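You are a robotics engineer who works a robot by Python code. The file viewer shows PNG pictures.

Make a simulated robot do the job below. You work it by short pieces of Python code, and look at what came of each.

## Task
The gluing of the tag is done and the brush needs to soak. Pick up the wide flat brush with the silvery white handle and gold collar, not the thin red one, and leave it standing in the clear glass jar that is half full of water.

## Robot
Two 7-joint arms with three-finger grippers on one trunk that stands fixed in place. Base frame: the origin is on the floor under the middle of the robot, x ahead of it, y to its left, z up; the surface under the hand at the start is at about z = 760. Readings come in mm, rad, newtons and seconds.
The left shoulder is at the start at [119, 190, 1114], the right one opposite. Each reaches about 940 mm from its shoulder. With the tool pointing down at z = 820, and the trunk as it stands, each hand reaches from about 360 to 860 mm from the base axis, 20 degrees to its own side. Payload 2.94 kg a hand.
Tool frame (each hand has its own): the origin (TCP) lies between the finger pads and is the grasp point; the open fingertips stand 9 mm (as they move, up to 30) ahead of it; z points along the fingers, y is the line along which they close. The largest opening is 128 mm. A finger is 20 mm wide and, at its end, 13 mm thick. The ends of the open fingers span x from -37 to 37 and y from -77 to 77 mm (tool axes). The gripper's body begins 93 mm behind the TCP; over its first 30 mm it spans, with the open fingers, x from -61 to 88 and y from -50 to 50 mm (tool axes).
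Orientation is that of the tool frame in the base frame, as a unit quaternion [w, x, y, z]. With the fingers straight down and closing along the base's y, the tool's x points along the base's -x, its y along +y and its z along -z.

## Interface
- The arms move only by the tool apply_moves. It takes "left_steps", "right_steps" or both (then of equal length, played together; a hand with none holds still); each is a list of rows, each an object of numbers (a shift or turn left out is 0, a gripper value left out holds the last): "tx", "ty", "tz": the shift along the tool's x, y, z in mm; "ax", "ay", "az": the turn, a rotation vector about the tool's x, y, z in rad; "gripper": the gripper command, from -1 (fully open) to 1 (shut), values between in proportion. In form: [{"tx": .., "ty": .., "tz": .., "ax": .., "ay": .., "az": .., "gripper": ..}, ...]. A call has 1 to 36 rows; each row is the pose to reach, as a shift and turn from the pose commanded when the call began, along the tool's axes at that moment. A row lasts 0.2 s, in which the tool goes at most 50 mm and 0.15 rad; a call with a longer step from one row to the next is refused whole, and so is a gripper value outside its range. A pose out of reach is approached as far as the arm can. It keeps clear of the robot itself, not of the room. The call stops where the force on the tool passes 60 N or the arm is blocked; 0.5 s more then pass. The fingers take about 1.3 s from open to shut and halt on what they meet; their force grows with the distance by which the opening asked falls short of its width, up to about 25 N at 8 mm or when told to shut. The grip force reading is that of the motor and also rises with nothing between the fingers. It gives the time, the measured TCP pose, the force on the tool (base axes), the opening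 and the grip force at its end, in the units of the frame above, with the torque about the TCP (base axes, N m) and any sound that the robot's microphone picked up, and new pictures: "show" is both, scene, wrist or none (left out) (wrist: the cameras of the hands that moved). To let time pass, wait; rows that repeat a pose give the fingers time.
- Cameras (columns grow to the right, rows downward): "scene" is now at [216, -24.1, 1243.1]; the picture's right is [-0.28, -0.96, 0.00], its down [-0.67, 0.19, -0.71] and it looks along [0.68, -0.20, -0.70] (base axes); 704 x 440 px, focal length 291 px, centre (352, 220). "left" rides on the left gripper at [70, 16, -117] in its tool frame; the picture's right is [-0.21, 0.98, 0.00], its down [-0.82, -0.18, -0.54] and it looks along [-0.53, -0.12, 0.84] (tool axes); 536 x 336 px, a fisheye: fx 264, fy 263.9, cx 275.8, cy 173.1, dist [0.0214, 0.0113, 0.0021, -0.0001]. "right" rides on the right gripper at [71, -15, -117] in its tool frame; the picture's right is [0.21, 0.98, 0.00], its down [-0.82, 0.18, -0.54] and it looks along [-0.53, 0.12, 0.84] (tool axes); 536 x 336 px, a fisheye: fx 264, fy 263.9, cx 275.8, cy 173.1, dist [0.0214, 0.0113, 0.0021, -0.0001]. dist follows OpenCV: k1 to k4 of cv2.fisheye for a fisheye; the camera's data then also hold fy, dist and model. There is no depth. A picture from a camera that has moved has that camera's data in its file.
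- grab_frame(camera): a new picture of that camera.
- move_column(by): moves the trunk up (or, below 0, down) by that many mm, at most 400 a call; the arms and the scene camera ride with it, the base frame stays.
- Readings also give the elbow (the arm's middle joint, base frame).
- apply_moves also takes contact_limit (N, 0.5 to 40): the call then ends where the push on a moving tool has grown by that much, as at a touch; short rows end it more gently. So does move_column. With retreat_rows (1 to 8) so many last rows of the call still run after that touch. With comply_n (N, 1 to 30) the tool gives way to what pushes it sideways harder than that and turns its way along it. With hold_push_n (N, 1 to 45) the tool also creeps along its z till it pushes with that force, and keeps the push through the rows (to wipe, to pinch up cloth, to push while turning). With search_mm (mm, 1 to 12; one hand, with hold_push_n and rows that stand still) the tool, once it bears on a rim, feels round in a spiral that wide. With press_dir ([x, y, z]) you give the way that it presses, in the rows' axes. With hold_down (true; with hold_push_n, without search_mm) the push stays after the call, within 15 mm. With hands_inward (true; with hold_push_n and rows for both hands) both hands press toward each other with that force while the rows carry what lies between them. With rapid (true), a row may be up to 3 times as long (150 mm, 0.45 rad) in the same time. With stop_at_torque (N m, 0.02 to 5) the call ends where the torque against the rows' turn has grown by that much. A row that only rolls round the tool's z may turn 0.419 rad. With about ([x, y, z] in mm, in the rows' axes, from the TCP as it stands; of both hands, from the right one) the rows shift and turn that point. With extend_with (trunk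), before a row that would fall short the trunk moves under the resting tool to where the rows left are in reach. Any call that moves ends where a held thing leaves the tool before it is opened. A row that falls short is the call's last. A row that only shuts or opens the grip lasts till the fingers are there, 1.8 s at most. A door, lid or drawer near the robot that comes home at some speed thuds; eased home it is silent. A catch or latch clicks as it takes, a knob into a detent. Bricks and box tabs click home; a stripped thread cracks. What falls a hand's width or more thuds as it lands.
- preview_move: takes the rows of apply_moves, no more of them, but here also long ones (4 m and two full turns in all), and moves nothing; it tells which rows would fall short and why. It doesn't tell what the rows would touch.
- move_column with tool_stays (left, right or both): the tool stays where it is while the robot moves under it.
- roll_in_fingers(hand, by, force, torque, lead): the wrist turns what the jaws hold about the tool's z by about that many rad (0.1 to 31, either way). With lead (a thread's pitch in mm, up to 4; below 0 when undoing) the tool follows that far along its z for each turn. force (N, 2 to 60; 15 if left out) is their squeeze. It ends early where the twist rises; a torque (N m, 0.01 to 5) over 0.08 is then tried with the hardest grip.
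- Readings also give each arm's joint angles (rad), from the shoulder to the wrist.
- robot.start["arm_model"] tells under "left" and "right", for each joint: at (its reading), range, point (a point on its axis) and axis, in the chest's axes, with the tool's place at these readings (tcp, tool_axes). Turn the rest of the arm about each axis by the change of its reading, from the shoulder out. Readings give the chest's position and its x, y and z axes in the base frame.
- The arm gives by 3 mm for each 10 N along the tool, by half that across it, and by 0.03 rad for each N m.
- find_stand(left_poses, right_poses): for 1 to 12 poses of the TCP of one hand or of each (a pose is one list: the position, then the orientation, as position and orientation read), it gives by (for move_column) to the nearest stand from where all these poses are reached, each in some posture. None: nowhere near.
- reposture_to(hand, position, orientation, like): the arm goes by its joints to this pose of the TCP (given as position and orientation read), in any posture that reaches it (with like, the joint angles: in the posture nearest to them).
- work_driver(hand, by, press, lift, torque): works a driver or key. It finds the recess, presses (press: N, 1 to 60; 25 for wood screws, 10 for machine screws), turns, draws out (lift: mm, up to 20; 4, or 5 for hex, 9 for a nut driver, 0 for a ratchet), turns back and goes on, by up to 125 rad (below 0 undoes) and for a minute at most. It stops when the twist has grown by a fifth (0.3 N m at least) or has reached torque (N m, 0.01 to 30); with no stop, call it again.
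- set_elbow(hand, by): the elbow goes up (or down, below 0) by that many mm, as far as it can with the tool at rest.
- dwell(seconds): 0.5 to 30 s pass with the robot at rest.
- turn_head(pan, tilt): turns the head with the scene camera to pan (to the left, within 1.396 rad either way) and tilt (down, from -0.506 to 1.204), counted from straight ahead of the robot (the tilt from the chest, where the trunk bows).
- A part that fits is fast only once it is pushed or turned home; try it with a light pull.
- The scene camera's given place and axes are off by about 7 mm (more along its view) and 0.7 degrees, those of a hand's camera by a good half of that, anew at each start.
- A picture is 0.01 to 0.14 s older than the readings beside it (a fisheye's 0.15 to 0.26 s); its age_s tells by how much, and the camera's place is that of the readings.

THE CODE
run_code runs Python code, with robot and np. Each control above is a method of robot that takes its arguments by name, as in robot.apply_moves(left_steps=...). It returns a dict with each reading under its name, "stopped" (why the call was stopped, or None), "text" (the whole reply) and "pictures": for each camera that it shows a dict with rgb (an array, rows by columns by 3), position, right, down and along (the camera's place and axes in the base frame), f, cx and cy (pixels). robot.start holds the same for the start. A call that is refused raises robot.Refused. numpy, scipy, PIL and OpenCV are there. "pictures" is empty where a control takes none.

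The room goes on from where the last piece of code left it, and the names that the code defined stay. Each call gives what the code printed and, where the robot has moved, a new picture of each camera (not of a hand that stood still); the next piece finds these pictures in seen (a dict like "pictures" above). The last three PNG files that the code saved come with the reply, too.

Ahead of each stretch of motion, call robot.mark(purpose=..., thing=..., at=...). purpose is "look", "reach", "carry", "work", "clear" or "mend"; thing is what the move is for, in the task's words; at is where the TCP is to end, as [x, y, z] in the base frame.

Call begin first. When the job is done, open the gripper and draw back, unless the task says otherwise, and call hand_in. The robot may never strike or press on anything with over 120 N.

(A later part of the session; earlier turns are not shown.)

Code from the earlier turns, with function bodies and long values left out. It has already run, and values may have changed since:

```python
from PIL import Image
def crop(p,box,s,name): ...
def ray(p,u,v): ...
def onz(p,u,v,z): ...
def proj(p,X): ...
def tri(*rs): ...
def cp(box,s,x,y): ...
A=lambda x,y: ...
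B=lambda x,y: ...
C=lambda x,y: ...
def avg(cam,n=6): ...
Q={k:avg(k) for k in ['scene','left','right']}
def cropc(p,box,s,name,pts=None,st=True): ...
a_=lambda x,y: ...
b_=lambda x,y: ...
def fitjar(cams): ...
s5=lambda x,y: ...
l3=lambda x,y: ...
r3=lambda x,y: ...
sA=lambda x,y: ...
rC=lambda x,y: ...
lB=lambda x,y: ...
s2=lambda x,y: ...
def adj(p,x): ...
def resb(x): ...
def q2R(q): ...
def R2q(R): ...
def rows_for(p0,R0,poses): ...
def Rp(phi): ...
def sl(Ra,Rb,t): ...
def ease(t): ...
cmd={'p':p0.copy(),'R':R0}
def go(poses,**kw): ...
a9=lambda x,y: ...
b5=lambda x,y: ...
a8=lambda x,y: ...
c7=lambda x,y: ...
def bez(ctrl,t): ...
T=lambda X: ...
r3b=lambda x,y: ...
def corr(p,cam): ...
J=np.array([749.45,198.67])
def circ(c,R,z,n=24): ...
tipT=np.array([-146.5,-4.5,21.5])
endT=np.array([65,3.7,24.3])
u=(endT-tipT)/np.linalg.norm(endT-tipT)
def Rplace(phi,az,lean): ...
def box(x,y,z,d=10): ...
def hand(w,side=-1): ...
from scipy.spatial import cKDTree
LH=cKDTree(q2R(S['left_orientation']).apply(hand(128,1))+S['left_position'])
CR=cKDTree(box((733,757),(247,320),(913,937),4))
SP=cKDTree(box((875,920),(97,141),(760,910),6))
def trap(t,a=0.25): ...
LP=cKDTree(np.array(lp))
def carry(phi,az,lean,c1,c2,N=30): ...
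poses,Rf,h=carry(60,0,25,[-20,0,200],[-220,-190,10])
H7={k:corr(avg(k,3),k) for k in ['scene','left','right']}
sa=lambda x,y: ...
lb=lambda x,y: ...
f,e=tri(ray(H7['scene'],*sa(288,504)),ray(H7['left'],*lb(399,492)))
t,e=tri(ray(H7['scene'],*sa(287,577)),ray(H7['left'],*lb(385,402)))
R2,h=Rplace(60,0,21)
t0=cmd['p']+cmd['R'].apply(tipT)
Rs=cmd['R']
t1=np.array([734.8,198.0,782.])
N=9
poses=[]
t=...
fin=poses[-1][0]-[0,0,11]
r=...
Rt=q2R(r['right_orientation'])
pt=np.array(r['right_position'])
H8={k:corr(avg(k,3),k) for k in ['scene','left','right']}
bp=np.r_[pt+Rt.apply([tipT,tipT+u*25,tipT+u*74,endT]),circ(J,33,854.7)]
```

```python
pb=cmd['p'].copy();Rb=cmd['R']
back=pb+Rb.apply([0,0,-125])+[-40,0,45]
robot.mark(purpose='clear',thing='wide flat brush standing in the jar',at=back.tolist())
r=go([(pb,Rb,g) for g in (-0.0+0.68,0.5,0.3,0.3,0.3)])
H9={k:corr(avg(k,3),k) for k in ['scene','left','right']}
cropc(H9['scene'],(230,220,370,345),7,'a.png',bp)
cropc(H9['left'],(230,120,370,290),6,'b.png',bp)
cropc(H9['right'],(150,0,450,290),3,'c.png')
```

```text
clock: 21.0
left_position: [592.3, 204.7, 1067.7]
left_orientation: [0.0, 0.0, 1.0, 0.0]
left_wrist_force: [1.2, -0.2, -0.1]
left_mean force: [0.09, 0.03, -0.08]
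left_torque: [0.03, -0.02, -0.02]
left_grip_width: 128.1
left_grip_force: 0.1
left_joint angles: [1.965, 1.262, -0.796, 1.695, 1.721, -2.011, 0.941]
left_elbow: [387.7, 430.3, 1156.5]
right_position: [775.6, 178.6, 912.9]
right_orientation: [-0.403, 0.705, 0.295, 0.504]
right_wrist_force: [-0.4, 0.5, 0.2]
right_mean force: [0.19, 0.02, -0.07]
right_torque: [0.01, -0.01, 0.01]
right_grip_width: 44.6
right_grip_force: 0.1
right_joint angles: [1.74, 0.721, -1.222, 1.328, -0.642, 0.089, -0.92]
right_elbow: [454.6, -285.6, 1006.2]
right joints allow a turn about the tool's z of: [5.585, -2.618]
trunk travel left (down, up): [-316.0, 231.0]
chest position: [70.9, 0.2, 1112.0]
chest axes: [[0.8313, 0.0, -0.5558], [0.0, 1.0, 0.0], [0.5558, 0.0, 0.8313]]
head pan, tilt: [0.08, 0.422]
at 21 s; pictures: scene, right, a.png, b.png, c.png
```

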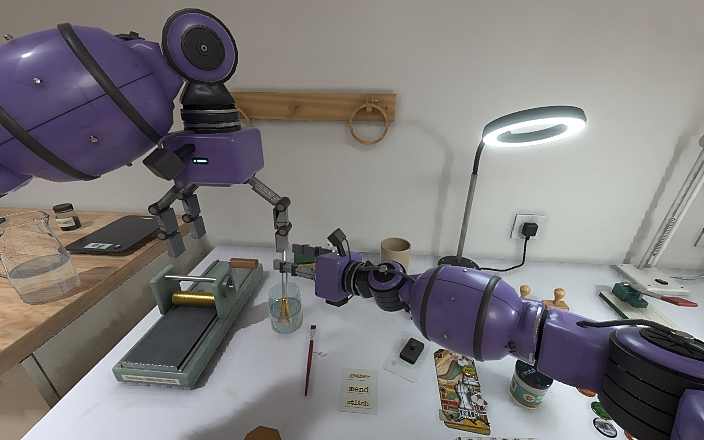

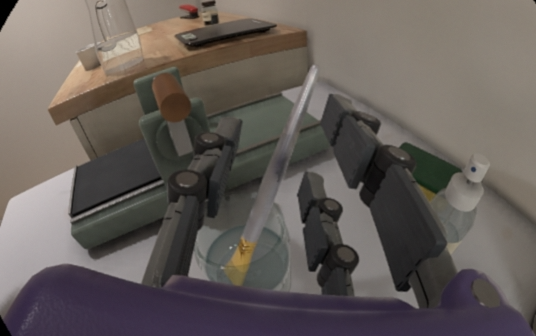

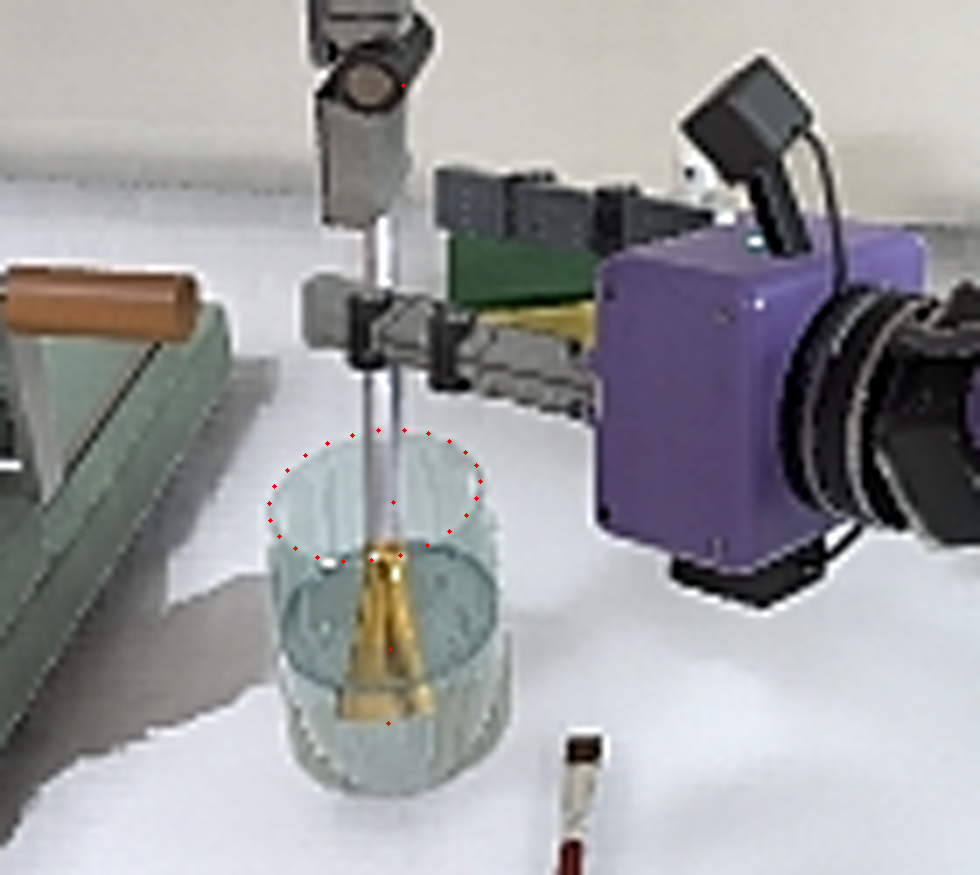

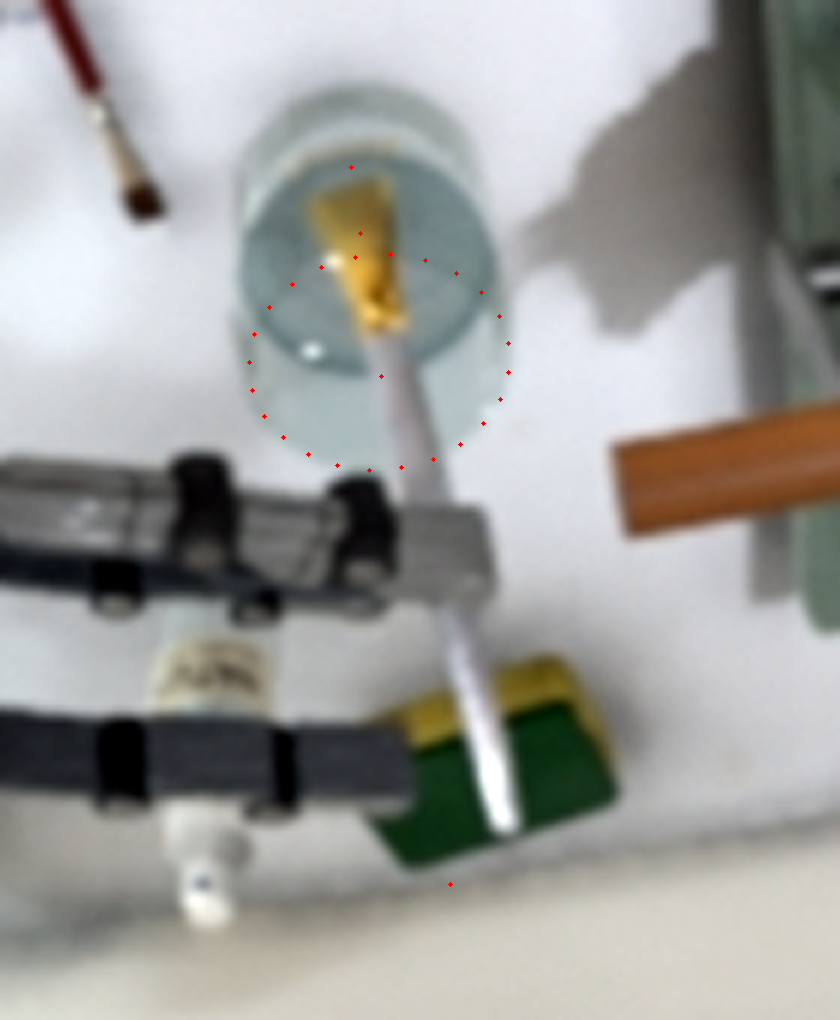

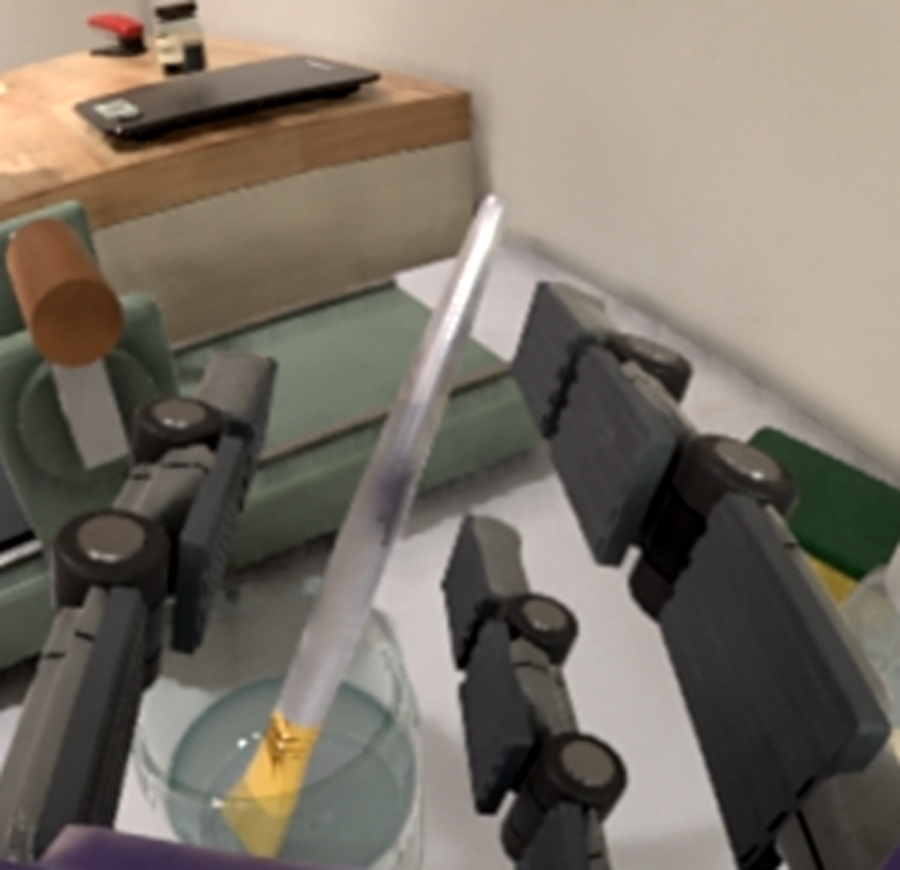

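```python
ctrl=[pb,pb+Rb.apply([0,0,-75]),back]
N=10;poses=[]
for i in range(1,N+1):
    poses.append((bez(ctrl,ease(i/N)),Rb,float(0.3-1.3*np.clip((i-4)/5,0,1))))
JR=cKDTree(circ(J,36,858,60))
cl={n:round(min(K.query(R.apply(hand((1-g)*64))+p)[0].min() for p,R,g in poses)) for n,K in dict(left=LH,crank=CR,spray=SP,jar=JR,lamp=LP).items()}
print(cl)
assert min(cl.values())>8
r=go(poses)
HA={k:corr(avg(k,3),k) for k in ['scene','left','right']}
cropc(HA['scene'],(230,220,370,345),7,'a.png')
cropc(HA['left'],(230,120,370,290),6,'b.png',circ(J,33,854.7))
Image.fromarray(np.vstack([Q['left']['rgb'],HA['left']['rgb']])).resize((1072,1344),Image.BICUBIC).save('c.png')
```

```text
{'left': 45, 'crank': 29, 'spray': 55, 'jar': 14, 'lamp': 179}
clock: 23.4
left_position: [592.3, 204.7, 1067.6]
left_orientation: [0.0, 0.0, 1.0, 0.0]
left_wrist_force: [-0.7, 0.3, 0.6]
left_torque: [0.0, 0.0, 0.01]
left_grip_width: 128.1
left_grip_force: 0.0
left_joint angles: [1.965, 1.262, -0.796, 1.695, 1.721, -2.011, 0.941]
left_elbow: [387.7, 430.3, 1156.5]
right_position: [675.8, 70.5, 978.2]
right_orientation: [-0.404, 0.706, 0.296, 0.5]
right_wrist_force: [0.8, 0.0, 0.0]
right_torque: [0.01, 0.01, -0.02]
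right_grip_width: 128.2
right_grip_force: 0.1
right_joint angles: [1.813, 1.187, -1.363, 1.902, -0.555, -0.08, -0.824]
right_elbow: [403.0, -420.6, 1092.8]
right joints allow a turn about the tool's z of: [6.283, -1.571]
trunk travel left (down, up): [-316.0, 231.0]
chest position: [71.0, 0.1, 1112.0]
chest axes: [[0.8313, 0.0, -0.5559], [0.0, 1.0, 0.0001], [0.5559, -0.0001, 0.8313]]
head pan, tilt: [0.08, 0.422]
at 23 s; pictures: scene, right, a.png, b.png, c.png
```

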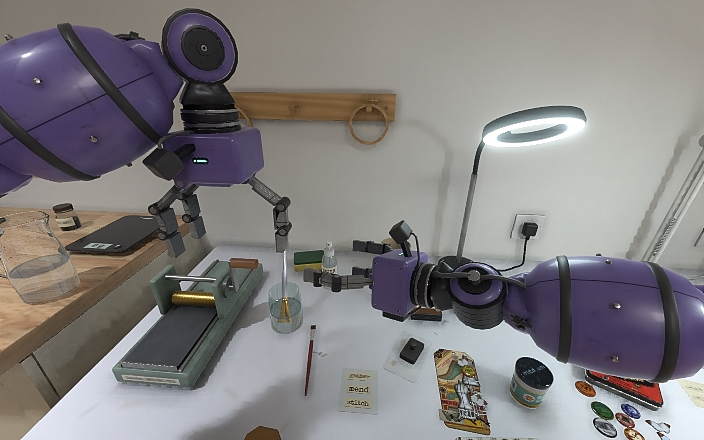

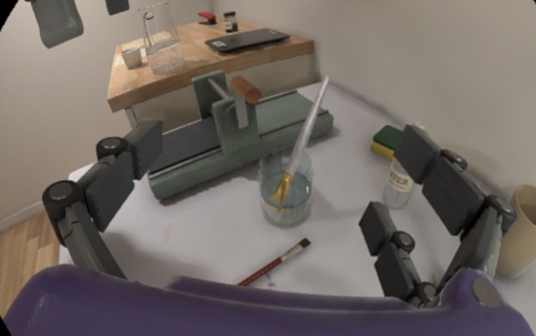

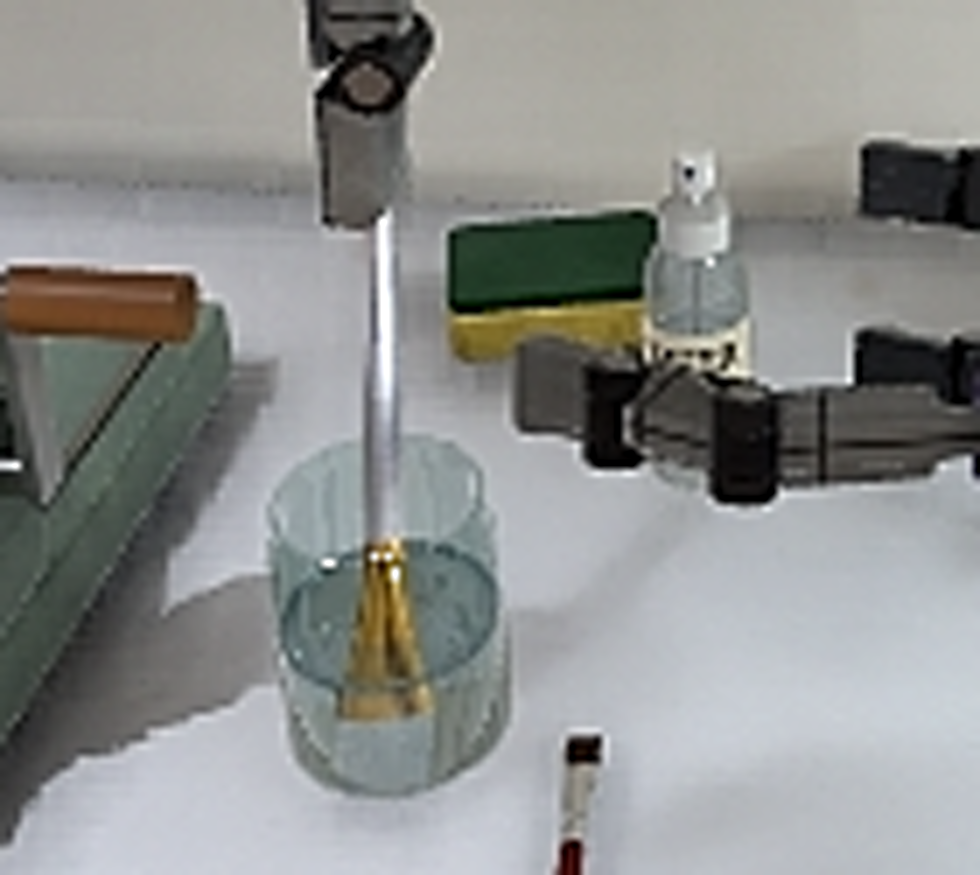

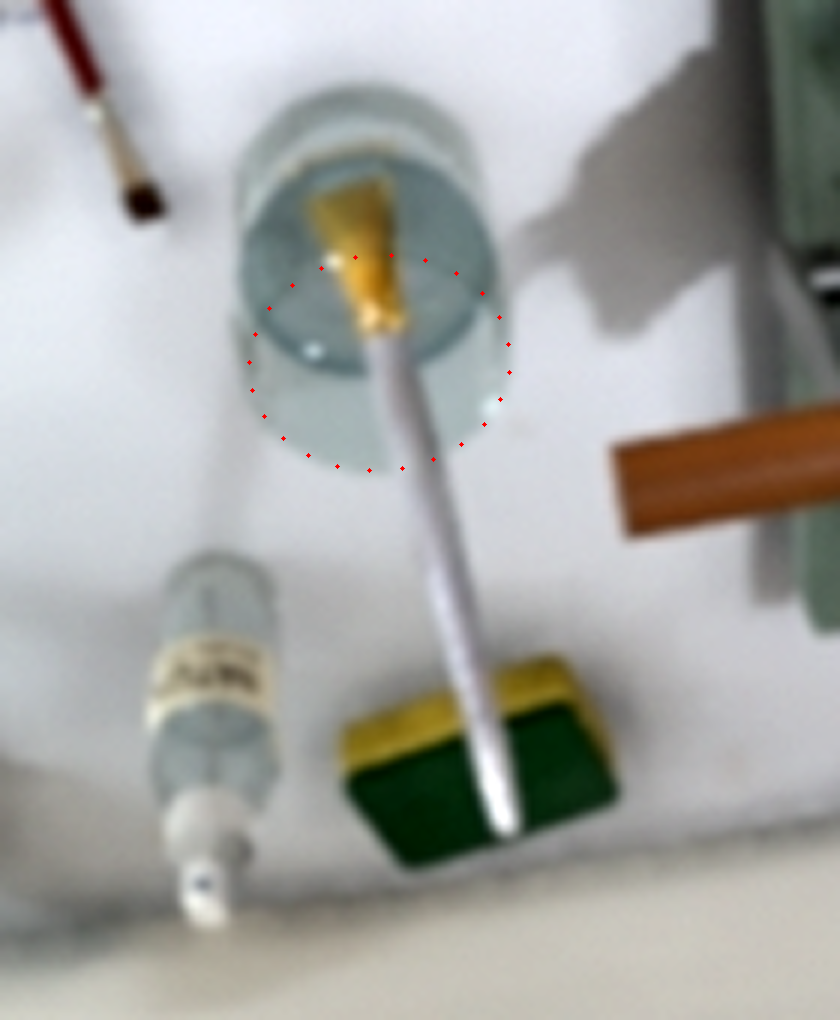

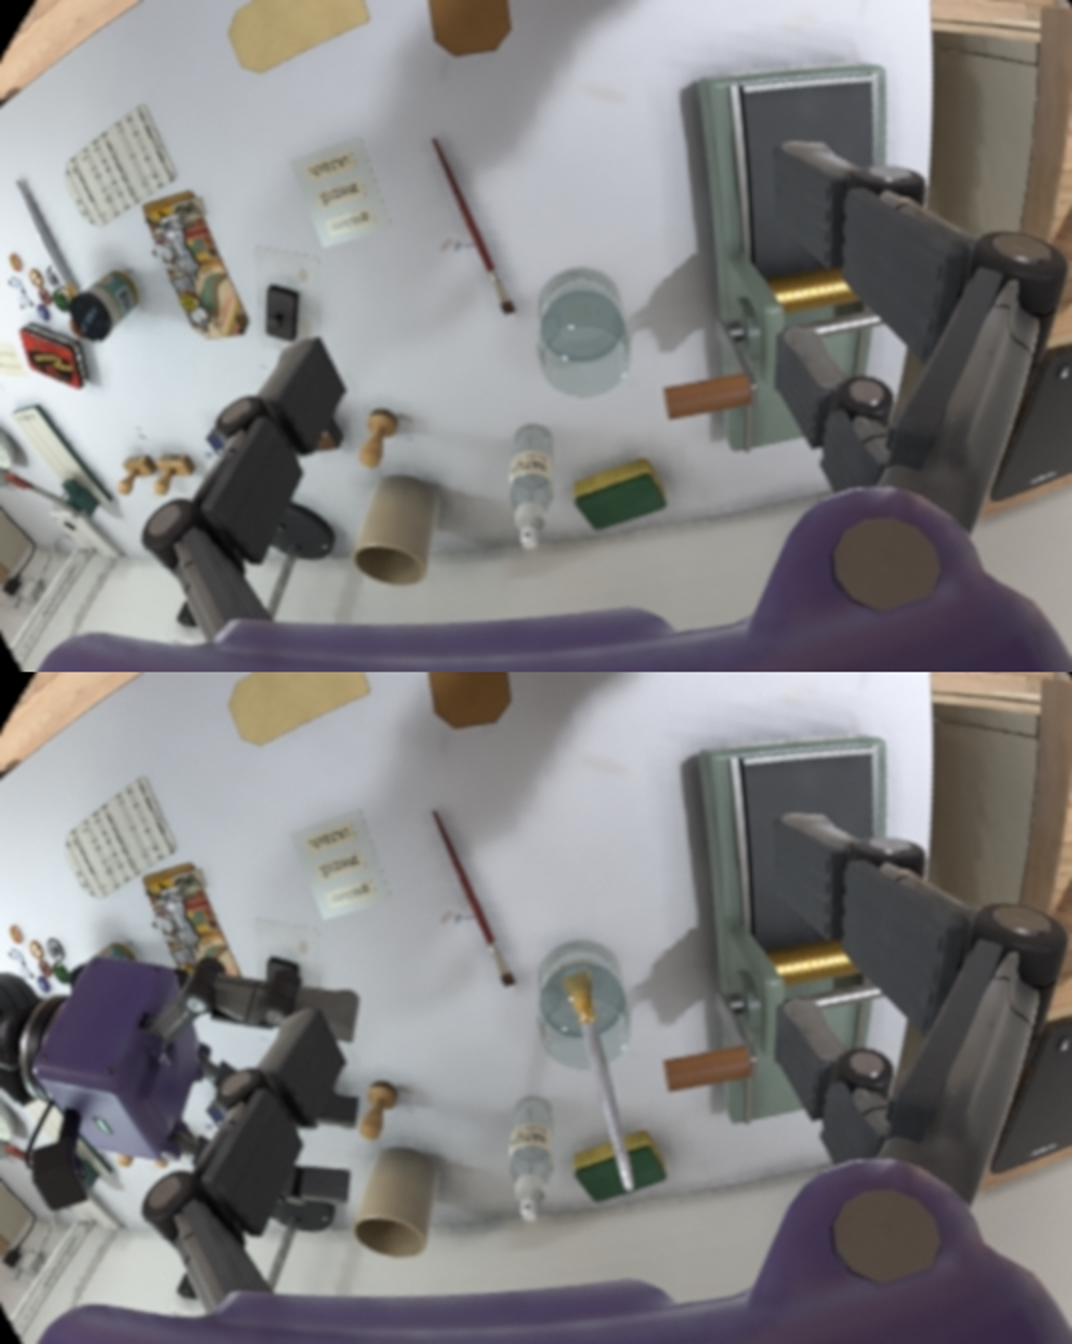

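Request:
hand_in()

```text
Handed in.
```

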